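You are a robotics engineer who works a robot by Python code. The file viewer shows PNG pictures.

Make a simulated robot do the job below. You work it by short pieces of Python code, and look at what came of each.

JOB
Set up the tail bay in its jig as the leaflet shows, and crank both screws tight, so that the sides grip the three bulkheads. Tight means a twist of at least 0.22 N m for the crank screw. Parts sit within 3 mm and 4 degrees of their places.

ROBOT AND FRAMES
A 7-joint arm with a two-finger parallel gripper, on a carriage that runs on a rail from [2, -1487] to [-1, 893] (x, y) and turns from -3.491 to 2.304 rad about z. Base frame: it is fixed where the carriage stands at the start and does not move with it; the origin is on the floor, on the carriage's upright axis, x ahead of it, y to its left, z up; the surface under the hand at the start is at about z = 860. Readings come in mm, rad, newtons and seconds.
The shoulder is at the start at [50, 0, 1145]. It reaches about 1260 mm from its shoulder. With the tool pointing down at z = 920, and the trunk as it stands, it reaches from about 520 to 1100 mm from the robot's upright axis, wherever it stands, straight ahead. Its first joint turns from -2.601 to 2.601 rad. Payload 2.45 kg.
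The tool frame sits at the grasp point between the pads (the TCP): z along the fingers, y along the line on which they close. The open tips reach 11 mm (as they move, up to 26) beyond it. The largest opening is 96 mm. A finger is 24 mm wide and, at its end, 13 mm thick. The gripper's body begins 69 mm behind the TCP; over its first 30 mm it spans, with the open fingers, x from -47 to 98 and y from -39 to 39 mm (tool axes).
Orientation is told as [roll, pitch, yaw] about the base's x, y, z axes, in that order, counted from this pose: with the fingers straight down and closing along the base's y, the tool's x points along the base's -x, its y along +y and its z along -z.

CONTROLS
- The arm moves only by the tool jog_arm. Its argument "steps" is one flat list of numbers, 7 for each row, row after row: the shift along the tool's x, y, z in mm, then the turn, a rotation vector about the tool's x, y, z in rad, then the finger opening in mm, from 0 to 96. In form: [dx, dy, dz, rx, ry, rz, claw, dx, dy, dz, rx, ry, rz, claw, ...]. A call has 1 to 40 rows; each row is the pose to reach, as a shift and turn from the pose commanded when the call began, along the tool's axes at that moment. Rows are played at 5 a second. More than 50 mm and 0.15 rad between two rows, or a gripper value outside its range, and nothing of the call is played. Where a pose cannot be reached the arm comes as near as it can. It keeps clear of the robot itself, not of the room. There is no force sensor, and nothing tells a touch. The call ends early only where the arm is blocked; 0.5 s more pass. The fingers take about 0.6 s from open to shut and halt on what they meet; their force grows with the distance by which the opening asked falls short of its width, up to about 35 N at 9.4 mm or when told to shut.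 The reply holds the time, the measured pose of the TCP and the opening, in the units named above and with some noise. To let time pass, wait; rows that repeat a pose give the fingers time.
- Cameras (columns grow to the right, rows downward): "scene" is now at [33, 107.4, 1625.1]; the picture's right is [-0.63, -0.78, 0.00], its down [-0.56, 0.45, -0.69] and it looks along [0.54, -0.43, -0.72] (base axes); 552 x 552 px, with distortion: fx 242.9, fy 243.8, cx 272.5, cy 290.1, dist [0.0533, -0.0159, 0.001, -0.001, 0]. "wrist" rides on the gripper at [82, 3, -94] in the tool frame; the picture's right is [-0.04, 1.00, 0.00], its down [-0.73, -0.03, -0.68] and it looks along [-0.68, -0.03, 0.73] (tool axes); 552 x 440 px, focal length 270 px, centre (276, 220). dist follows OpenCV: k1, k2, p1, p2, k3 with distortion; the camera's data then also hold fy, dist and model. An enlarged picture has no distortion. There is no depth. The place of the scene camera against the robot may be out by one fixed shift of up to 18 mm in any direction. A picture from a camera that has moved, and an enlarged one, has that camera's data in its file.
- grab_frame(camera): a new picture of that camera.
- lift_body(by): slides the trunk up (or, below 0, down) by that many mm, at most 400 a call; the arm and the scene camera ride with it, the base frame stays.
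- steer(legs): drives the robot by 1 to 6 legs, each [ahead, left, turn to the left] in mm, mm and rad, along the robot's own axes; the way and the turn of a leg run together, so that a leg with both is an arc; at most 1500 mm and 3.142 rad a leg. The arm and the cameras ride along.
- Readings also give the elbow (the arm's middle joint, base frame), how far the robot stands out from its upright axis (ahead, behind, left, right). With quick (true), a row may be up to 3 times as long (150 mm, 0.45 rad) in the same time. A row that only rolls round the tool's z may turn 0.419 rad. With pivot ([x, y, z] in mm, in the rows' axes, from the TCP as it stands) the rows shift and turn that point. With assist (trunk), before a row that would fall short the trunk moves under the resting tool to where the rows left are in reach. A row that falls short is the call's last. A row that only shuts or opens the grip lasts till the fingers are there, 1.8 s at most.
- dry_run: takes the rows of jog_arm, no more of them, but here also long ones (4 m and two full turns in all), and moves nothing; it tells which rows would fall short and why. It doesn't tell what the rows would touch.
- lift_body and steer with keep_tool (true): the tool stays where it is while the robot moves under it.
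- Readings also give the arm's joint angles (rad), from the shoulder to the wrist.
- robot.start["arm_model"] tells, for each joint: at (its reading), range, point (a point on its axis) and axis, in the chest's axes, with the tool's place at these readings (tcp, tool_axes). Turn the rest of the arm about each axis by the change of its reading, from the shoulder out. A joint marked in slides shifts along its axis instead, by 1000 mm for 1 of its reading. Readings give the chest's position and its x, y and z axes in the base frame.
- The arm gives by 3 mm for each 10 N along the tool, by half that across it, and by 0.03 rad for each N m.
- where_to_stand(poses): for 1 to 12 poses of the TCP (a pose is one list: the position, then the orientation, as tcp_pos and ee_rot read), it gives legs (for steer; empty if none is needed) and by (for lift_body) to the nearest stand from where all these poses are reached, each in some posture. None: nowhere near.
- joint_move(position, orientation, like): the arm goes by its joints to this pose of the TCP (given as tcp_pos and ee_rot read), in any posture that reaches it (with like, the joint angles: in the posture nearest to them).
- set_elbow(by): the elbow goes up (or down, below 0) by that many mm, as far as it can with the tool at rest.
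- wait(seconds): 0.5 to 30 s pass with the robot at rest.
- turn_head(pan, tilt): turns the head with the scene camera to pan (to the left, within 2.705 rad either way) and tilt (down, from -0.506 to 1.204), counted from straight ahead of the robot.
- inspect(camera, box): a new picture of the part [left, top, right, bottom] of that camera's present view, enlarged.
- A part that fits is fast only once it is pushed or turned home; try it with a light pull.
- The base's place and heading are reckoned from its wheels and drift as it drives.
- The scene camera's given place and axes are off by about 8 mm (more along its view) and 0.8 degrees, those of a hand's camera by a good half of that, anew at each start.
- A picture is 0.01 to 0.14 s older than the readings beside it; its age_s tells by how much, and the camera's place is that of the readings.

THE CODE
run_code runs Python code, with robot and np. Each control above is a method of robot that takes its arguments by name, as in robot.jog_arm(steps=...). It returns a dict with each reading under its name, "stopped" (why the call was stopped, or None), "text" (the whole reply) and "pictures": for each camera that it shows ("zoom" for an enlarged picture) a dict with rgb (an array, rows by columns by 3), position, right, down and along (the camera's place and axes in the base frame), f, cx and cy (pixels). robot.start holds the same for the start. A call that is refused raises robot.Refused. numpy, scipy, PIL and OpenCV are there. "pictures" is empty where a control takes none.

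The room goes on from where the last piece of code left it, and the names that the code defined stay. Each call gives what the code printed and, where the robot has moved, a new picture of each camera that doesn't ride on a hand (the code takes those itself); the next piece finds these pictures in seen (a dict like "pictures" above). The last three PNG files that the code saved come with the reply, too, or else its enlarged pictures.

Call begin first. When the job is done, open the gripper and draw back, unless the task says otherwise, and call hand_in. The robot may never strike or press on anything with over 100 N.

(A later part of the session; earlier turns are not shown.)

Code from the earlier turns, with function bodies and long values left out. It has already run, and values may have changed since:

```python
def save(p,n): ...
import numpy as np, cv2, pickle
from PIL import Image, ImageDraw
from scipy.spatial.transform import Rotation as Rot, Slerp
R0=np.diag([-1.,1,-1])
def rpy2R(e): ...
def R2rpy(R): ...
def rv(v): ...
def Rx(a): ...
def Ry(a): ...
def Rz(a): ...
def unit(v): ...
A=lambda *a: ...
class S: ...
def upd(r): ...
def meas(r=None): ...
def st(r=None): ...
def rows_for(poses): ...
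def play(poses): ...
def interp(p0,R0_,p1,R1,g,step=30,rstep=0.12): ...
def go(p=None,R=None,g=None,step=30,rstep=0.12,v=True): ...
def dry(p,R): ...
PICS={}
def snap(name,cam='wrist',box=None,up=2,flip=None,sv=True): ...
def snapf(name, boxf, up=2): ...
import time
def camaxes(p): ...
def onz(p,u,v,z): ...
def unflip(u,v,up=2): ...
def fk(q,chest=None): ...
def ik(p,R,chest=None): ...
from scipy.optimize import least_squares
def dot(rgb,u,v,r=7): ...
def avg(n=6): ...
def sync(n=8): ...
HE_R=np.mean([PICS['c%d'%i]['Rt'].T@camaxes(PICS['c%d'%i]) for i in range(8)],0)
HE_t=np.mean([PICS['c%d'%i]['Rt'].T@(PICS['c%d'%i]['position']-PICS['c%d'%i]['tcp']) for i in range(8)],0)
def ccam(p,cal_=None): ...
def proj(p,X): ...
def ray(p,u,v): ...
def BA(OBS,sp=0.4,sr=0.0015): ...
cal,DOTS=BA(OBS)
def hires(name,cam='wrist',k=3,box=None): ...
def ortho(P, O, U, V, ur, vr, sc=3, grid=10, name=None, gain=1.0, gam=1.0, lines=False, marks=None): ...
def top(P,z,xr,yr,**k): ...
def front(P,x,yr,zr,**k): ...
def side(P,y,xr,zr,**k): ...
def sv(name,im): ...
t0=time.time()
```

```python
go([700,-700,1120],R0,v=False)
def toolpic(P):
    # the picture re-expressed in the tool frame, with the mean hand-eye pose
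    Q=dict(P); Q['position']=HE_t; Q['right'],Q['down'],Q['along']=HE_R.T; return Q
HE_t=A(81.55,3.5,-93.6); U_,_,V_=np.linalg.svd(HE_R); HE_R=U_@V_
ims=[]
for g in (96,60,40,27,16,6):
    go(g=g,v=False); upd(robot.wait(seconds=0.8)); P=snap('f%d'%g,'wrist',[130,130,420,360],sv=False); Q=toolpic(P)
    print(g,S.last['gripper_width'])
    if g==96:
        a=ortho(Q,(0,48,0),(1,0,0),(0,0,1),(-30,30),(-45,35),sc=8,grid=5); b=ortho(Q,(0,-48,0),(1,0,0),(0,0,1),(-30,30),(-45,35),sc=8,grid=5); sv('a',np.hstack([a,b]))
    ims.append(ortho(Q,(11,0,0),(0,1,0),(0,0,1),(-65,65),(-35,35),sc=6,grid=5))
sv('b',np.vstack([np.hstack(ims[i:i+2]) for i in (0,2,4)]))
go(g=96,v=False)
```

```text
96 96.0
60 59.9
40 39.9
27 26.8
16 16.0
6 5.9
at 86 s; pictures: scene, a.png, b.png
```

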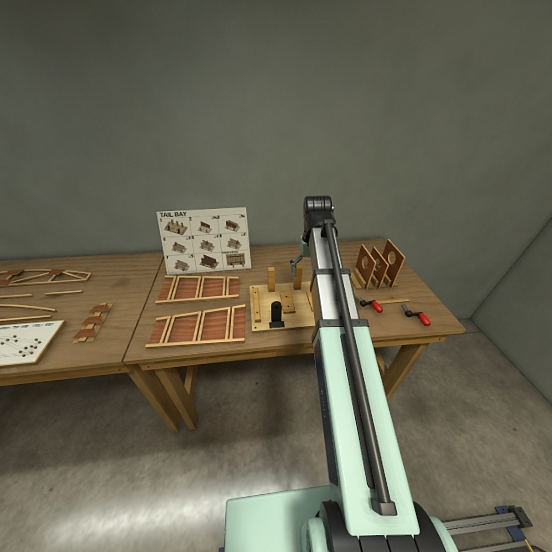

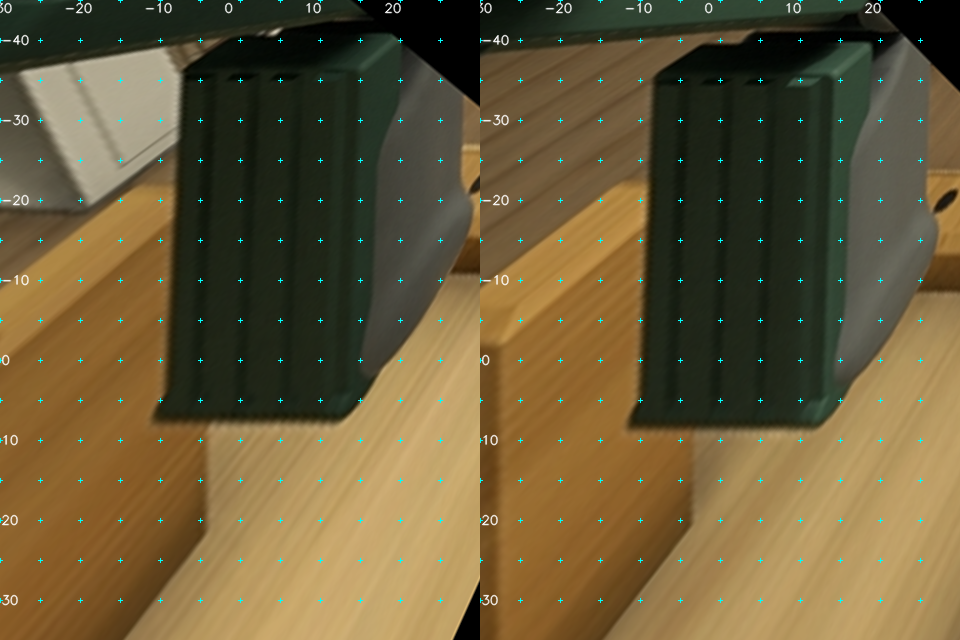

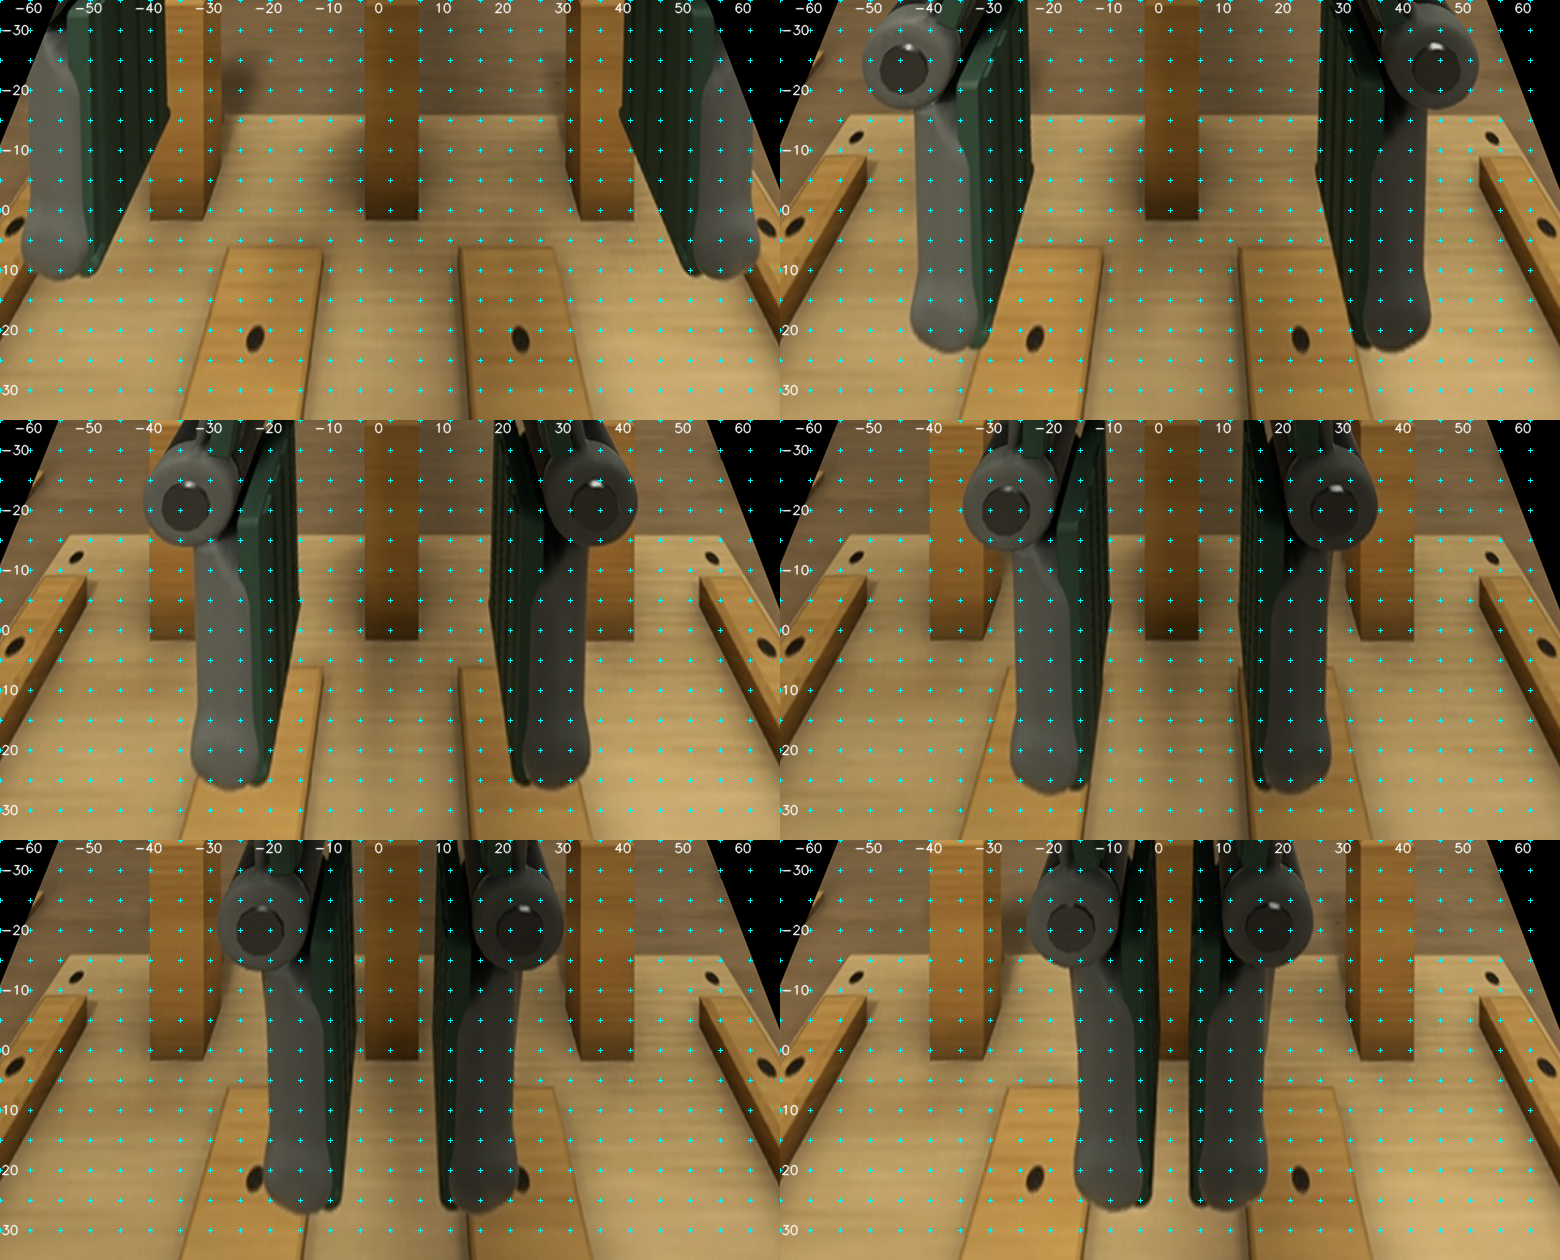

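```python
RA=Rz(180)@R0
for cy in (-645,-520,-480):
    ch=(2,cy,1146); print(cy)
    for p,R in [([955,-255.7,892],RA),([800,-706,1100],RA),([800,-706,1100],Ry(-45)@RA),([800,-706,1100],Ry(-90)@RA),([842,-706,971],Ry(-90)@RA),([565,-280,868],Ry(-90)@Rz(90)@R0),([565,-280,868],Ry(-90)@Rz(-90)@R0)]:
        print(ik(p,R,ch))
def tri(*obs):
    M=np.zeros((3,3)); b=np.zeros(3); rs=[]
    for P,u,v in obs:
        o,d=ray(PICS[P] if isinstance(P,str) else P,u,v); Q=np.eye(3)-np.outer(d,d); M+=Q; b+=Q@o; rs.append((o,Q))
    X=np.linalg.solve(M,b); return X,np.round([np.linalg.norm(Q@(X-o)) for o,Q in rs],2)
# leaflet corners (flipped, 2x) in w0 and the start picture; posts and brackets
sv('a',np.vstack([front('j1',872.3,(-540,-870),(870,1020),sc=4),front('j1',688,(-540,-870),(870,1000),sc=4)]))
print(tri(('w0',552-723/2,440-498/2),('w1',552-181/2,440-409/2)),tri(('w0',552-716/2,440-175/2),('w1',552-106/2,440-100/2)), onz(PICS['w0'],552-263/2,440-519/2,860))
```

```text
-645
{'q1': np.float64(-0.407), 'q2': np.float64(1.533), 'L': 984, 's1': array([ 0.   , -1.533, -2.735]), 's2': array([-3.142,  1.533,  0.407])}
{'q1': np.float64(0.081), 'q2': np.float64(1.794), 'L': 770, 's1': array([ 0.   , -1.794,  3.06 ]), 's2': array([-3.142,  1.794, -0.081])}
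{'q1': np.float64(0.102), 'q2': np.float64(1.748), 'L': 607, 's1': array([ 0.088, -0.967,  3.019]), 's2': array([-3.054,  0.967, -0.122])}
{'q1': np.float64(0.114), 'q2': np.float64(1.485), 'L': 537, 's1': array([ 2.212, -0.143,  0.925]), 's2': array([-0.93 ,  0.143, -2.217])}
{'q1': np.float64(0.106), 'q2': np.float64(1.276), 'L': 603, 's1': array([ 2.79 , -0.313,  0.335]), 's2': array([-0.351,  0.313, -2.806])}
{'q1': np.float64(-0.889), 'q2': np.float64(1.037), 'L': 546, 's1': array([-1.963, -0.997,  0.651]), 's2': array([ 1.179,  0.997, -2.491])}
{'q1': np.float64(-0.889), 'q2': np.float64(1.037), 'L': 546, 's1': array([-1.963, -0.997, -2.491]), 's2': array([1.179, 0.997, 0.651])}
-520
{'q1': np.float64(-0.285), 'q2': np.float64(1.531), 'L': 942, 's1': array([ 0.   , -1.531, -2.857]), 's2': array([-3.142,  1.531,  0.285])}
{'q1': np.float64(0.244), 'q2': np.float64(1.789), 'L': 789, 's1': array([ 0.   , -1.789,  2.898]), 's2': array([-3.142,  1.789, -0.244])}
{'q1': np.float64(0.303), 'q2': np.float64(1.741), 'L': 632, 's1': array([ 0.254, -0.994,  2.783]), 's2': array([-2.887,  0.994, -0.359])}
{'q1': np.float64(0.337), 'q2': np.float64(1.489), 'L': 565, 's1': array([ 1.799, -0.346,  1.328]), 's2': array([-1.342,  0.346, -1.813])}
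{'q1': np.float64(0.314), 'q2': np.float64(1.288), 'L': 628, 's1': array([ 2.281, -0.419,  0.816]), 's2': array([-0.861,  0.419, -2.326])}
{'q1': np.float64(-0.681), 'q2': np.float64(0.941), 'L': 472, 's1': array([-2.2  , -0.892,  0.859]), 's2': array([ 0.942,  0.892, -2.283])}
{'q1': np.float64(-0.681), 'q2': np.float64(0.941), 'L': 472, 's1': array([-2.2  , -0.892, -2.283]), 's2': array([0.942, 0.892, 0.859])}
-480
{'q1': np.float64(-0.243), 'q2': np.float64(1.531), 'L': 931, 's1': array([ 0.   , -1.531, -2.898]), 's2': array([-3.142,  1.531,  0.243])}
{'q1': np.float64(0.293), 'q2': np.float64(1.786), 'L': 800, 's1': array([ 0.   , -1.786,  2.848]), 's2': array([-3.142,  1.786, -0.293])}
{'q1': np.float64(0.363), 'q2': np.float64(1.738), 'L': 645, 's1': array([ 0.302, -1.007,  2.714]), 's2': array([-2.84 ,  1.007, -0.427])}
{'q1': np.float64(0.402), 'q2': np.float64(1.491), 'L': 579, 's1': array([ 1.755, -0.409,  1.37 ]), 's2': array([-1.386,  0.409, -1.772])}
{'q1': np.float64(0.375), 'q2': np.float64(1.294), 'L': 641, 's1': array([ 2.177, -0.462,  0.912]), 's2': array([-0.965,  0.462, -2.23 ])}
{'q1': np.float64(-0.594), 'q2': np.float64(0.91), 'L': 453, 's1': array([-2.309, -0.857,  0.947]), 's2': array([ 0.833,  0.857, -2.194])}
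{'q1': np.float64(-0.594), 'q2': np.float64(0.91), 'L': 453, 's1': array([-2.309, -0.857, -2.194]), 's2': array([0.833, 0.857, 0.947])}
(array([1079.618, -499.687,  864.621]), array([0.67, 0.67])) (array([1227.868, -497.242, 1123.421]), array([0.85, 0.85])) [1077.432  -73.673  860.   ]
at 86 s; pictures: a.png
```

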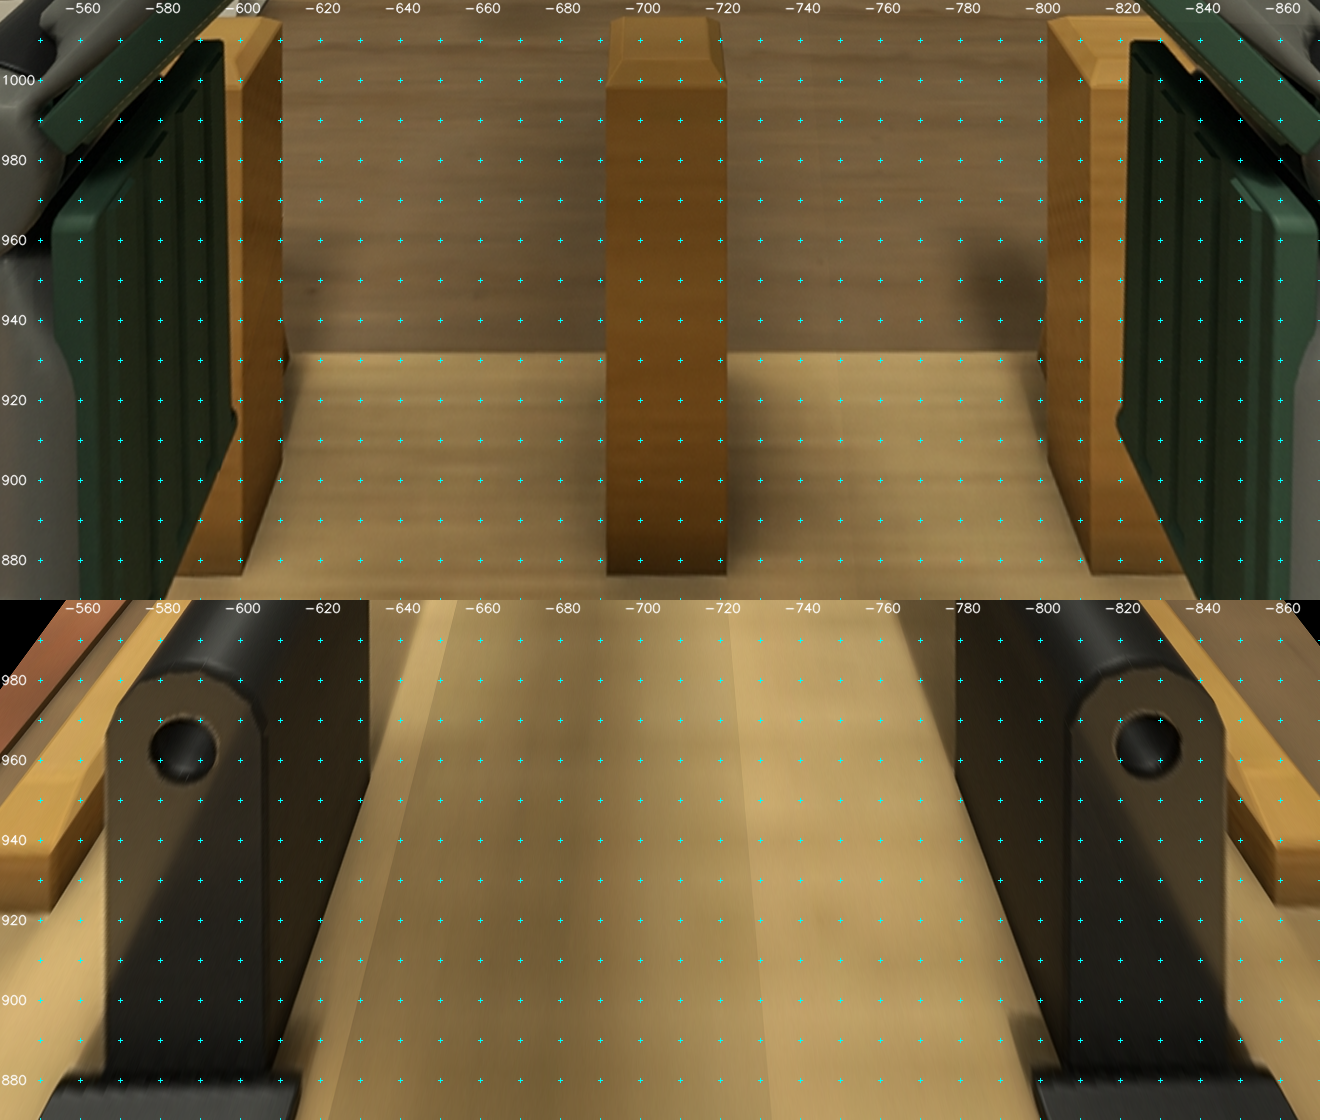

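```python
S.Rw=np.eye(3); S.tw=np.zeros(3)
def meas(r=None):
    r=r or S.last
    return S.Rw@np.array(r['tcp_pos'])+S.tw, S.Rw@rpy2R(r['ee_rot'])
def toworld(p):
    p['position']=S.Rw@np.array(p['position'])+S.tw
    for k in('right','down','along'): p[k]=S.Rw@np.array(p[k])
    return p
_snap=snap; _hires=hires
def snap(*a,**k): return toworld(_snap(*a,**k))
def hires(*a,**k): return toworld(_hires(*a,**k))
def dotsin(P,names=None,tol=4):
    out={}; k=P['f']/270
    for n,X in DOTS.items():
        if names and n not in names.split(): continue
        u,v=proj(P,X)-0.5; d=np.linalg.norm(X-P['position']); r=int(np.ceil(2.2*4*P['f']/d))+1
        H,W=P['rgb'].shape[:2]
        if not(r<u<W-r-1 and r<v<H-r-1): continue
        try:
            uu,vv=dot(P['rgb'],u,v,r); uu,vv=dot(P['rgb'],uu,vv,r)
        except Exception as e: continue
        c=P['rgb'][int(round(vv)),int(round(uu))].astype(float); ring=np.array([P['rgb'][int(round(vv+r*0.75*np.sin(a))),int(round(uu+r*0.75*np.cos(a)))] for a in np.arange(0,6.28,0.785)],float)
        if np.hypot(uu-u,vv-v)<tol*k and c[0]<0.7*np.median(ring[:,0]) and np.sum(ring[:,0]>1.15*ring[:,2])>=7 and np.sum(ring[:,0]>1.25*c[0])>=7: out[n]=(uu+0.5,vv+0.5)
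    return out
def reg(name,names=None,tol=4,sp=1.0,sr=0.002,apply=True):
    P=PICS[name]; ob=dotsin(P,names,tol); k=270/P['f']
    if len(ob)<2: print('reg: too few',ob); return np.zeros(6)
    def mod(x):
        Q=dict(P); Q['position']=P['position']+x[:3]; Rm=rv(x[3:])
        for kk in('right','down','along'): Q[kk]=Rm@P[kk]
        return Q
    def res(x): 
        Q=mod(x); return np.r_[np.concatenate([(proj(Q,DOTS[n])-uv)*k/0.1 for n,uv in ob.items()]),x[:3]/sp,x[3:]/sr]
    s=least_squares(res,np.zeros(6),x_scale=[1,1,1,.003,.003,.003],loss='soft_l1',f_scale=1.5)
    Q=mod(s.x); o,Rc=Q['position'],camaxes(Q); Rt=Rc@HE_R.T; Q['Rt2']=Rt; Q['tcp2']=o-Rt@HE_t
    print('reg',name,list(ob),'d',s.x[:3],np.degrees(s.x[3:]),'res',np.round(np.abs(s.fun[:2*len(ob)]).max()*0.1,2),'| tool vs cmd',Q['tcp2']-S.p,np.degrees(Rot.from_matrix(Rt@S.R.T).as_rotvec()))
    if apply: PICS[name]=Q
    return s.x
def shiftworld(d,yaw=0,about=None):
    about=S.p.copy() if about is None else about; Rm=rv([0,0,yaw])
    S.tw=Rm@(S.tw-about)+about+d; S.Rw=Rm@S.Rw; S.p=Rm@(S.p-about)+about+d; S.R=Rm@S.R
def sync():
    upd(robot.wait(seconds=0.5)); p,R=meas(); S.p,S.R=p,R
go([770,-830,1100],R0,v=False); upd(robot.wait(seconds=0.5)); snap('t',sv=False); reg('t')
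r=upd(robot.steer(legs=[[0,125,0]])); sync(); print(r['text'])
for p,R in [([770,-705,1080],R0),([790,-700,1070],Ry(5)@R0),([750,-715,1090],R0)]:
    go(p,R,v=False); upd(robot.wait(seconds=0.5)); snap('t',sv=False); reg('t',tol=6,sp=5,sr=0.004)
```

```text
reg t ['CFL', 'CFR', 'PLF', 'PLN', 'PRF', 'PRN', 'SLF', 'SRF', 'SRN'] d [ 0.155 -0.616  0.987] [-0.021  0.023  0.016] res 0.14 | tool vs cmd [-0.963 -1.362 -0.393] [-0.016  0.409 -0.013]
t: 89.5
tcp_pos: [769.7, -703.5, 1100.4]
ee_rot: [-0.001, 0.01, 0.001]
gripper_width: 95.9
joint angles: [0.251, 1.798, 0.147, 0.157, -0.002, -1.805, -0.255]
elbow: [675.6, -680.6, 1292.8]
trunk travel left (down, up): [-650.0, 60.0]
robot x, y, heading: [-0.4, -518.5, 0.006]
stands out: [816.0, 267.0, 1622.0, 1179.0]
chest position: [0.7, -518.3, 1144.6]
chest axes: [[1.0, -0.0004, 0.0], [0.0004, 1.0, -0.0001], [0.0, 0.0001, 1.0]]
head pan, tilt: [-0.098, 0.749]
reg t ['CFL', 'CFR', 'PLF', 'PLN', 'PRF', 'PRN', 'SLF', 'SLN', 'SRF', 'SRN'] d [ 0.555  0.493 -1.403] [-0.053 -0.086 -0.04 ] res 0.07 | tool vs cmd [-0.051  0.657  0.218] [-0.031 -0.021  0.08 ]
reg t ['CFL', 'CFR', 'PLF', 'PLN', 'PRF', 'PRN', 'SLF', 'SLN', 'SRF', 'SRN'] d [ 0.819 -0.24   0.244] [-0.095 -0.049 -0.026] res 0.1 | tool vs cmd [-0.812 -0.647  0.083] [-0.115  0.009  0.073]
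reg t ['CFL', 'PLF', 'PLN', 'PRF', 'PRN', 'SLF', 'SLN', 'SRF', 'SRN'] d [-1.021 -0.268 -0.348] [ 0.06  -0.071 -0.063] res 0.1 | tool vs cmd [-1.867 -0.097 -0.068] [ 0.275 -0.001  0.086]
at 94 s; pictures: scene
```

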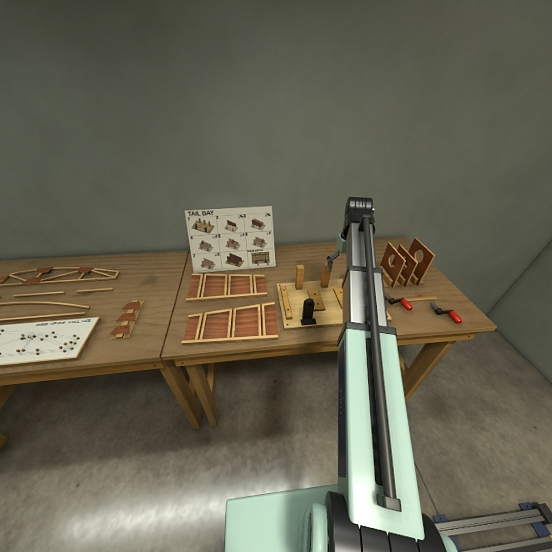

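```python
go([850,-400,1100],Rz(90)@R0,v=False); go([955,-255.8,1020],Rz(179.99)@R0,g=48,v=False); go([955,-255.8,930],RA,step=20); upd(robot.wait(seconds=0.5))
P=hires('t',k=2); sv('a',P['rgb']); top(P,876,(840,1000),(-170,-340),sc=6,name='b'); st()
```

```text
t 102.8 tcp [ 952.7 -257.1  930. ] rpy [  -0.115   -0.057 -179.909] g 47.4 dp [-2.3 -1.3  0. ] dR [0.115 0.057 0.091] q [-0.283, 1.573, 0.236, 0.244, 0.0, -1.573, -2.861] stop None
t 103.3 tcp [ 952.6 -257.   930. ] rpy [  -0.115   -0.057 -179.909] g 47.4 dp [-2.4 -1.2  0. ] dR [0.115 0.057 0.091] q [-0.283, 1.573, 0.236, 0.244, 0.0, -1.573, -2.861] stop None
at 103 s; pictures: scene, a.png, b.png
```

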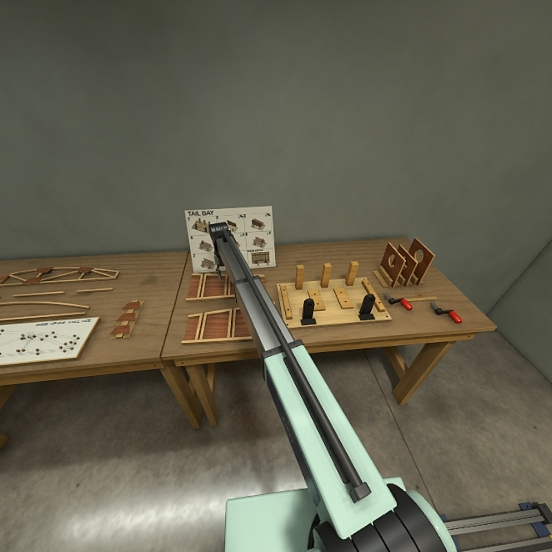

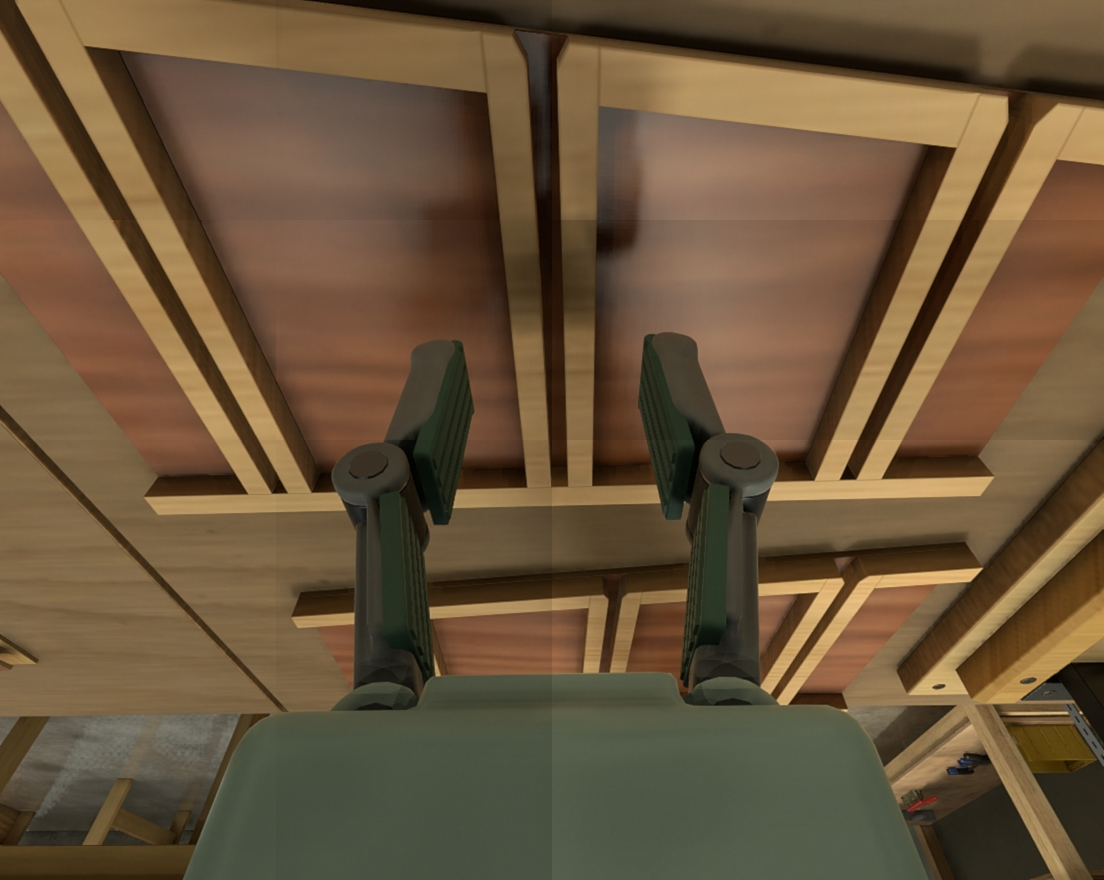

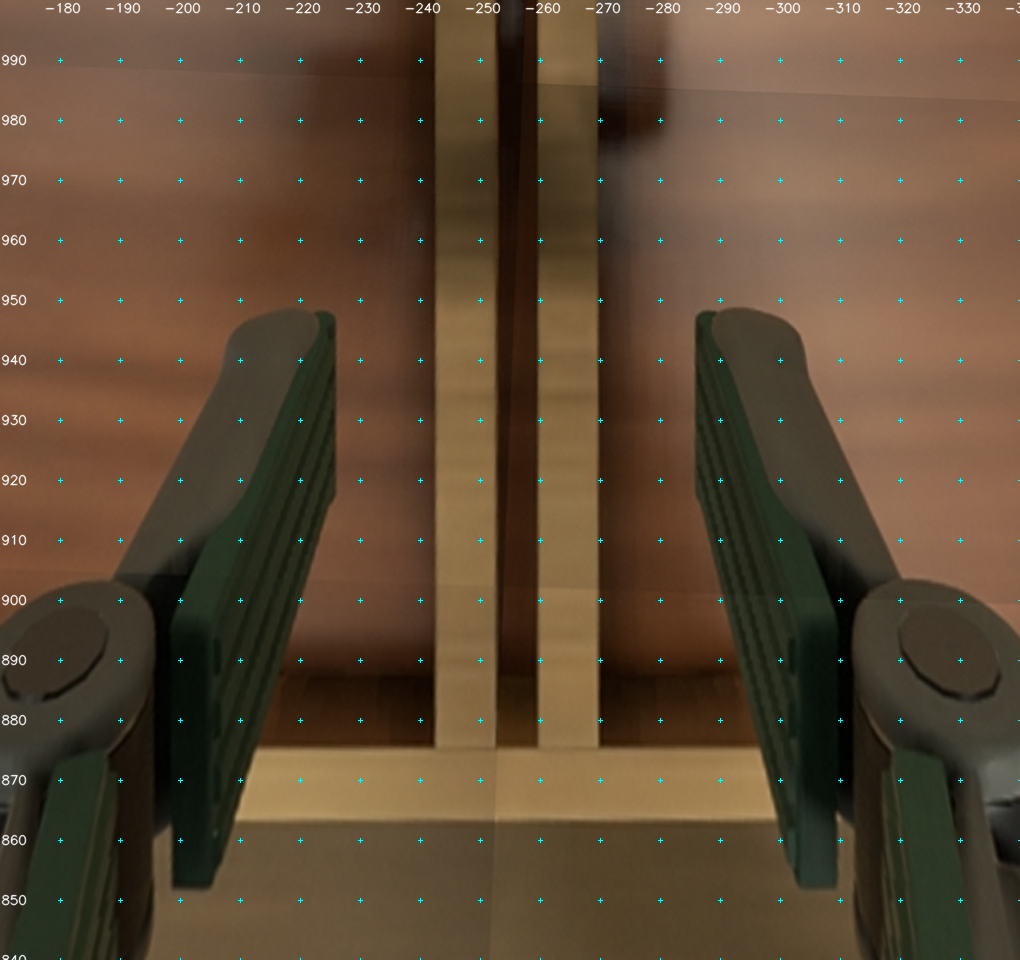

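```python
P=PICS['t']
for z in (876,875,874,873):
    a,b,c,d=[onz(P,u,v,z) for u,v in [(155,514.5),(983,495),(514,29),(568,35)]]
    print(z,a,b,np.linalg.norm(a-b),c,d)
sv('a',np.vstack([np.hstack([top(P,876,(850,885),(-60,-150),sc=8,grid=5),top(P,876,(850,885),(-360,-450),sc=8,grid=5)]),top(P,876,(1005,1045),(-165,-345),sc=8,grid=5),top('sa1',876,(1005,1045),(-165,-345),sc=8,grid=5)]))
print(P['position'],P['tcp'])
```

```text
876 [863.461 -76.16  876.   ] [ 864.103 -435.638  876.   ] 359.4785643235104 [1029.239 -250.093  876.   ] [1027.691 -262.293  876.   ]
875 [862.284 -74.96  875.   ] [ 862.93  -436.789  875.   ] 361.83025564642827 [1029.146 -250.03   875.   ] [1027.588 -262.311  875.   ]
874 [861.107 -73.759 874.   ] [ 861.757 -437.94   874.   ] 364.1819469693461 [1029.053 -249.967  874.   ] [1027.485 -262.328  874.   ]
873 [859.929 -72.558 873.   ] [ 860.584 -439.091  873.   ] 366.5336382922639 [1028.96  -249.905  873.   ] [1027.382 -262.345  873.   ]
[1036.1 -260.2 1022.9] [ 952.6 -257.   930. ]
at 103 s; pictures: a.png
```

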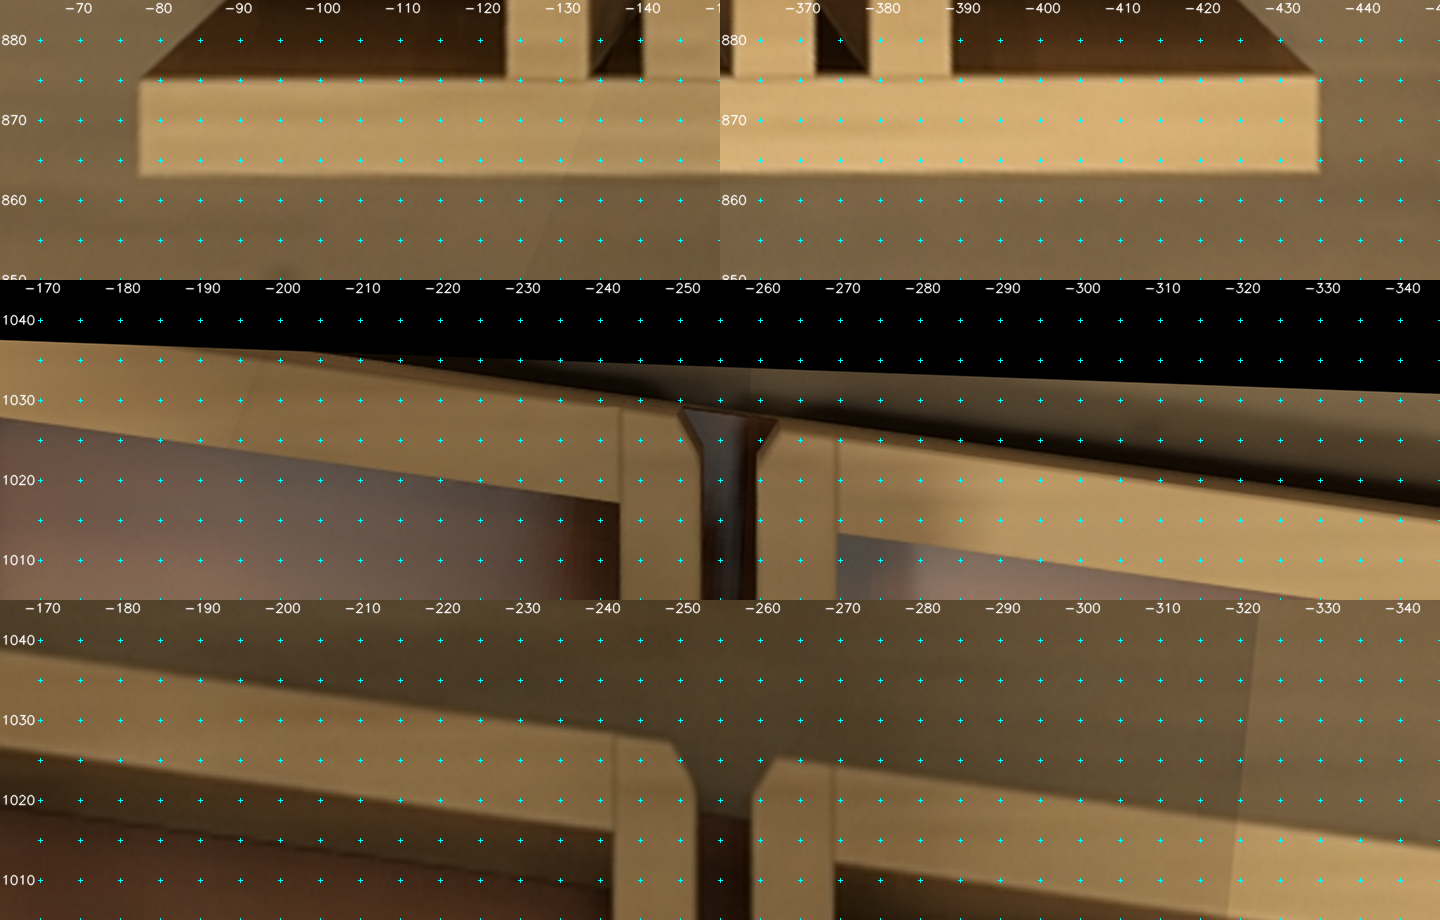

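```python
go([957,-255.1,900],g=40,step=15); go([957,-255.1,890.8],step=4)
go(g=30,v=False); go(g=0,v=False); upd(robot.wait(seconds=0.6)); st()
hires('ga0',k=2)
go([957,-255.1,905],step=4); upd(robot.wait(seconds=0.5)); P=hires('ga1',k=2)
sv('a',np.hstack([PICS['ga0']['rgb'],P['rgb']])); snap('b','scene',[170,230,290,350])
```

```text
t 104.3 tcp [ 955.8 -255.3  899.9] rpy [  -0.115   -0.057 -179.909] g 39.3 dp [-1.2 -0.2 -0.1] dR [0.115 0.057 0.091] q [-0.283, 1.541, 0.237, 0.246, 0.0, -1.541, -2.861] stop None
t 105.2 tcp [ 956.  -256.9  890.8] rpy [  -0.115   -0.057 -179.909] g 39.3 dp [-1.  -1.8  0. ] dR [0.115 0.057 0.091] q [-0.281, 1.531, 0.237, 0.246, 0.0, -1.529, -2.862] stop None
t 106.9 tcp [ 956.  -256.8  890.8] rpy [  -0.115   -0.057 -179.909] g 27.1 dp [-1.  -1.7  0. ] dR [0.115 0.057 0.091] q [-0.281, 1.531, 0.237, 0.246, 0.002, -1.529, -2.862] stop None
t 108.3 tcp [ 955.4 -253.9  906.4] rpy [   0.       0.057 -179.909] g 27.1 dp [-1.6  1.2  1.4] dR [ 0.    -0.057  0.091] q [-0.283, 1.546, 0.237, 0.246, 0.0, -1.545, -2.861] stop None
at 109 s; pictures: scene, b.png
```

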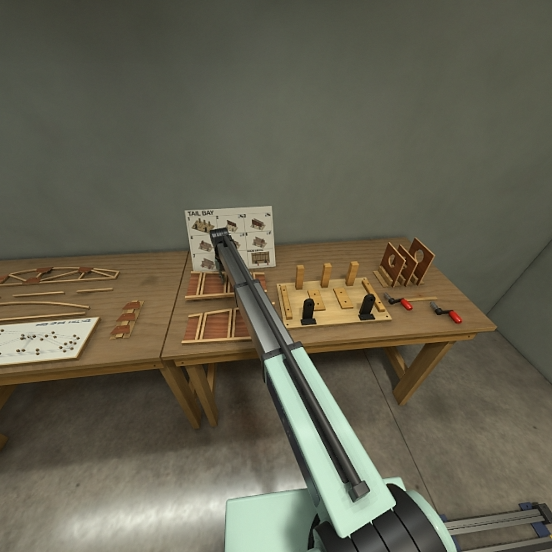

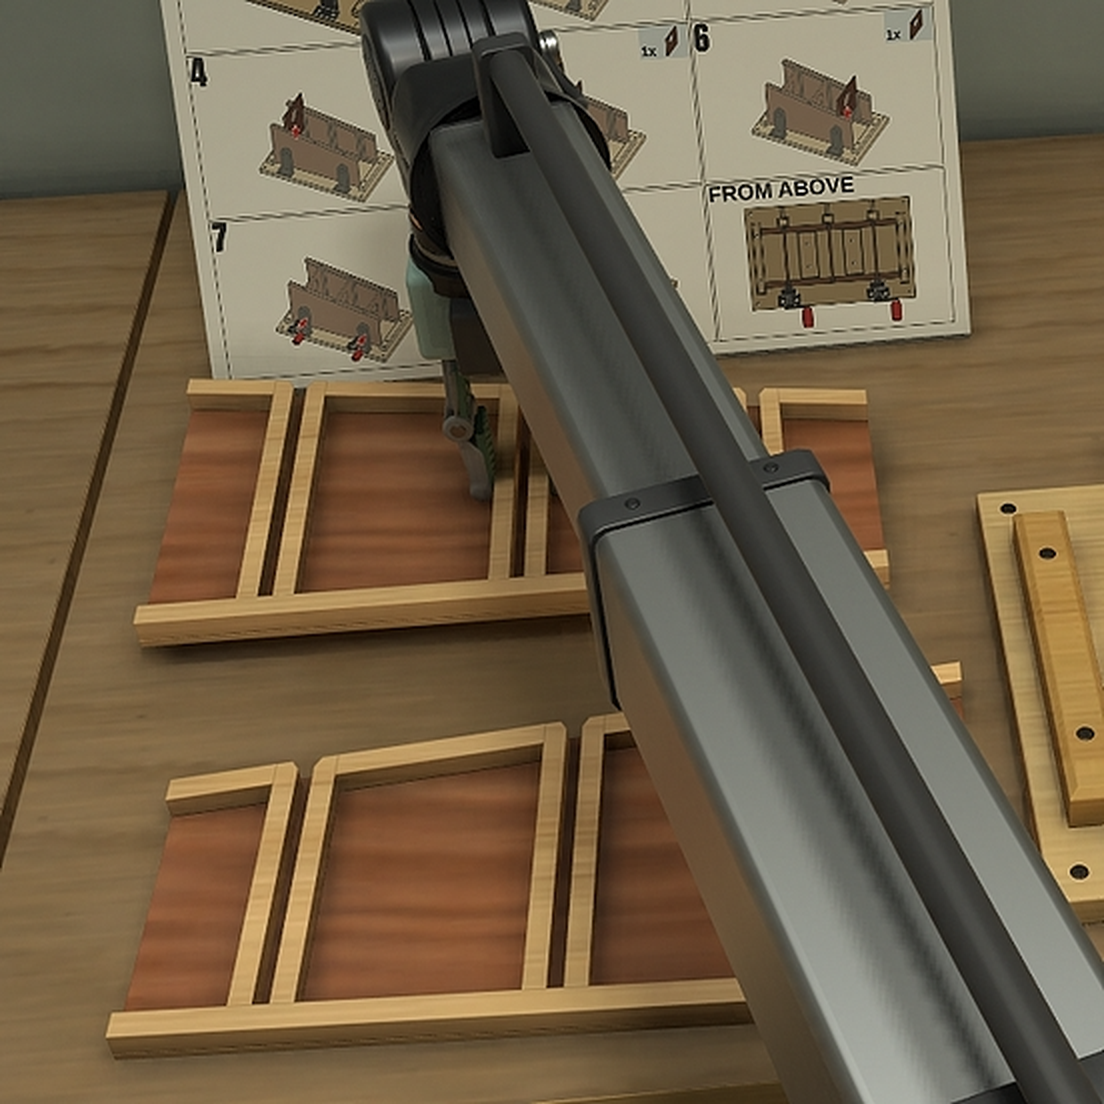

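```python
sv('a',(PICS['ga0']['rgb']//2+PICS['ga1']['rgb']//2))
Q=toolpic(PICS['ga1'])
ortho(Q,(0,0,15.7),(0,1,0),(1,0,0),(-200,200),(85,-110),sc=3.8,name='b')
```

```text
at 109 s; pictures: a.png, b.png
```

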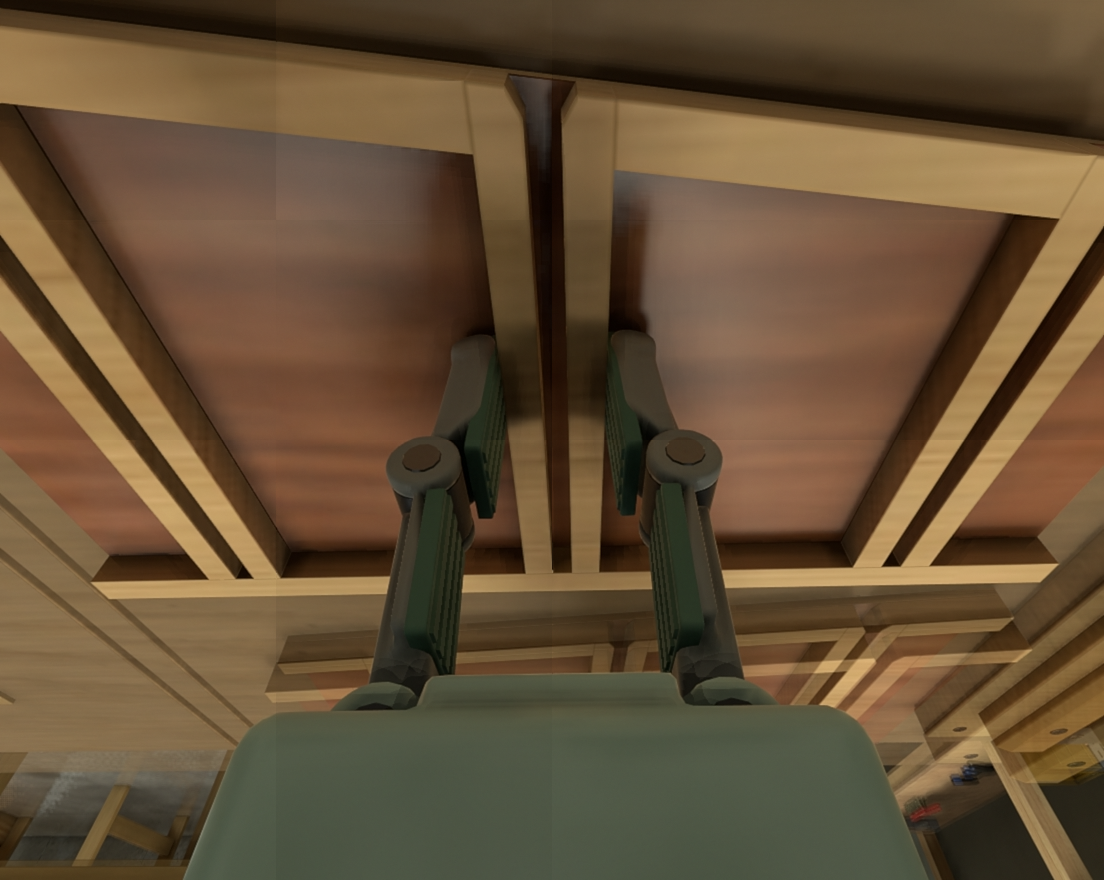

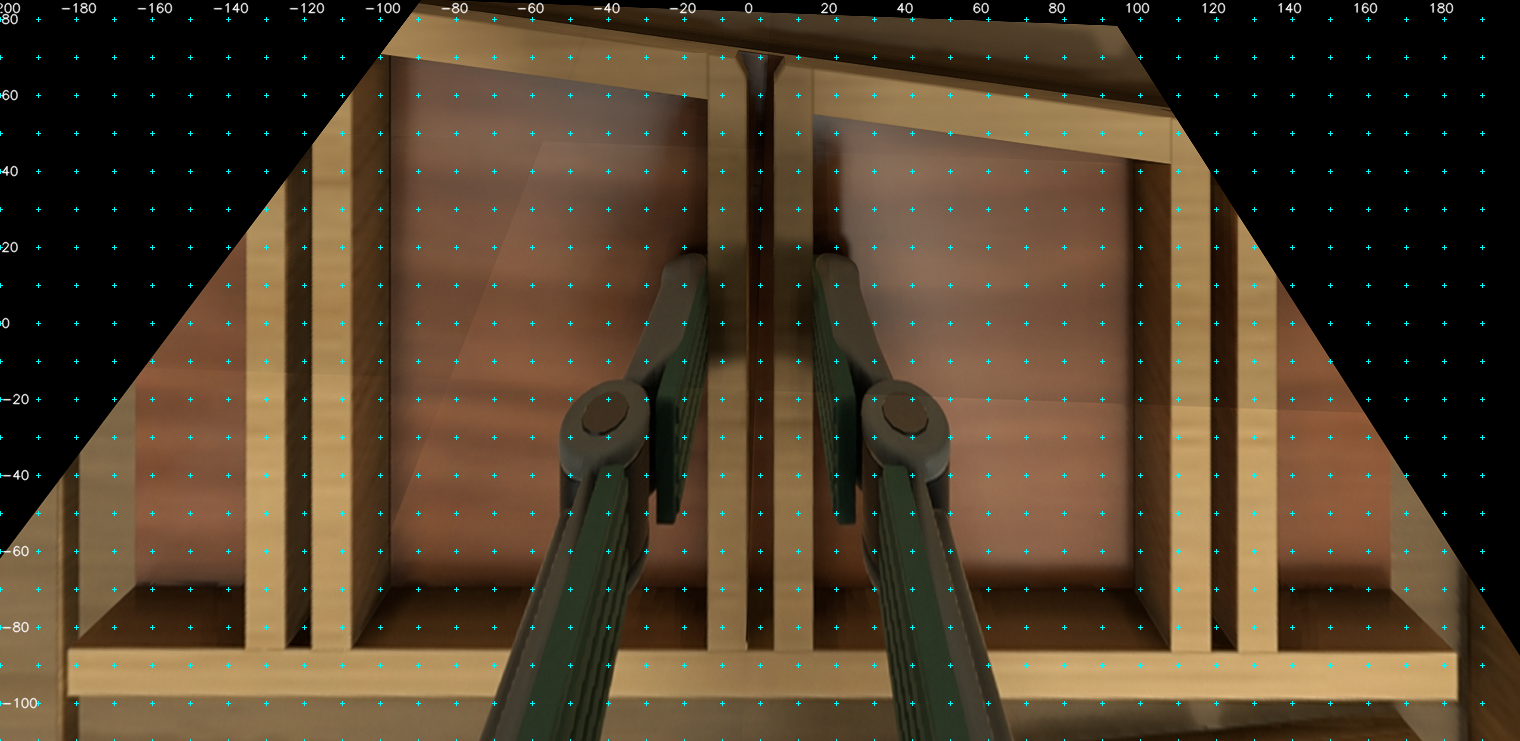

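```python
go([945,-255,960],step=15,v=False); go([880,-300,1090],step=20,v=False); go([810,-705.4,1110],step=25)
RAu=Ry(-90)@RA
dry([815,-705.4,1110],RAu)
go([815,-705.4,1110],RAu,rstep=0.07)
go([829,-705.4,1008],step=12); upd(robot.wait(seconds=0.5))
P=hires('t',k=2); sv('a',P['rgb']); reg('t'); snap('b','scene',[270,230,400,360])
```

```text
!! t: 113.9
tcp_pos: [857.1, -428.7, 1097.9]
ee_rot: [0.001, 0.0, 3.119]
gripper_width: 0.0
joint angles: [-0.112, 1.777, 0.18, 0.188, -0.002, -1.775, -3.009]
elbow: [758.8, -439.0, 1293.9]
out of reach, approached as far as the arm can: row 6 (row 6: joint 7 at its end (1 is at the shoulder); short by 15.0 mm and 0.017 rad)
joints allow a turn about the tool's z of: [5.934, 0.0]
trunk travel left (down, up): [-650.0, 60.0]
robot x, y, heading: [-1.1, -520.1, -0.002]
stands out: [964.0, 267.0, 1621.0, 1179.0]
chest position: [0.7, -517.8, 1144.6]
chest axes: [[1.0, -0.0005, 0.0], [0.0005, 1.0, 0.0], [0.0, 0.0, 1.0]]
head pan, tilt: [-0.098, 0.749]
Traceback (most recent call last):
  File "code25", line 2, in <module>
    go([945,-255,960],step=15,v=False); go([880,-300,1090],step=20,v=False); go([810,-705.4,1110],step=25)
                                                                             ~~^^^^^^^^^^^^^^^^^^^^^^^^^^^
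  File "code3", line 51, in go
    r=play(interp(S.p,S.R,p,R,g,step,rstep))
  File "code3", line 43, in play
    print('!!',r['text']); S.p,S.R=meas(r); raise RuntimeError('stopped')
                                            ^^^^^^^^^^^^^^^^^^^^^^^^^^^^^
RuntimeError: stopped
at 114 s; pictures: scene
```

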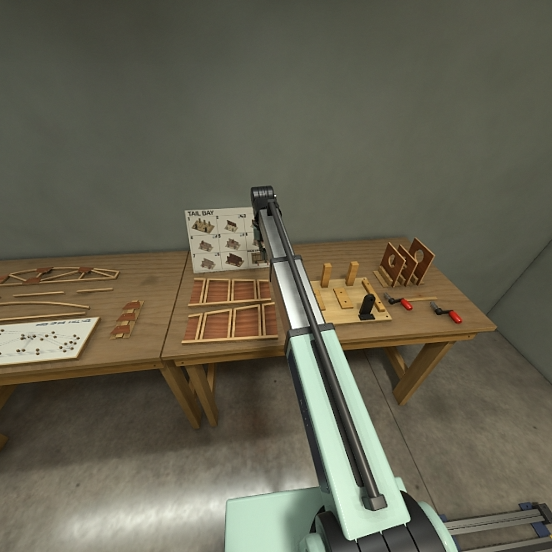

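```python
sync(); snap('a','scene',[170,250,290,370]); go([850,-290,1090],Rz(170)@R0,g=96); upd(robot.wait(seconds=0.5)); go([800,-290,1090],Rz(90)@R0,v=False); go([790,-280,1080],Ry(8)@R0);upd(robot.wait(seconds=0.5))
P=hires('t',k=2); sv('b',P['rgb'][::-1,::-1]); top(P,875.5,(620,1080),(-30,-530),sc=2.8,name='c')
```

```text
t 115.9 tcp [ 845.8 -291.3 1088.2] rpy [ -0.229   0.115 169.939] g 95.9 dp [-4.2 -1.3 -1.8] dR [ 0.206 -0.153 -0.06 ] q [-0.276, 1.763, 0.187, 0.195, 0.003, -1.759, -2.691] stop None
t 122.5 tcp [ 788.9 -281.7 1078.5] rpy [0.172 7.85  0.172] g 95.9 dp [-1.1 -1.7 -1.5] dR [ 0.17  -0.15   0.148] q [-0.298, 1.754, 0.175, 0.182, 0.045, -1.883, 0.309] stop None
at 123 s; pictures: scene, a.png, b.png, c.png
```

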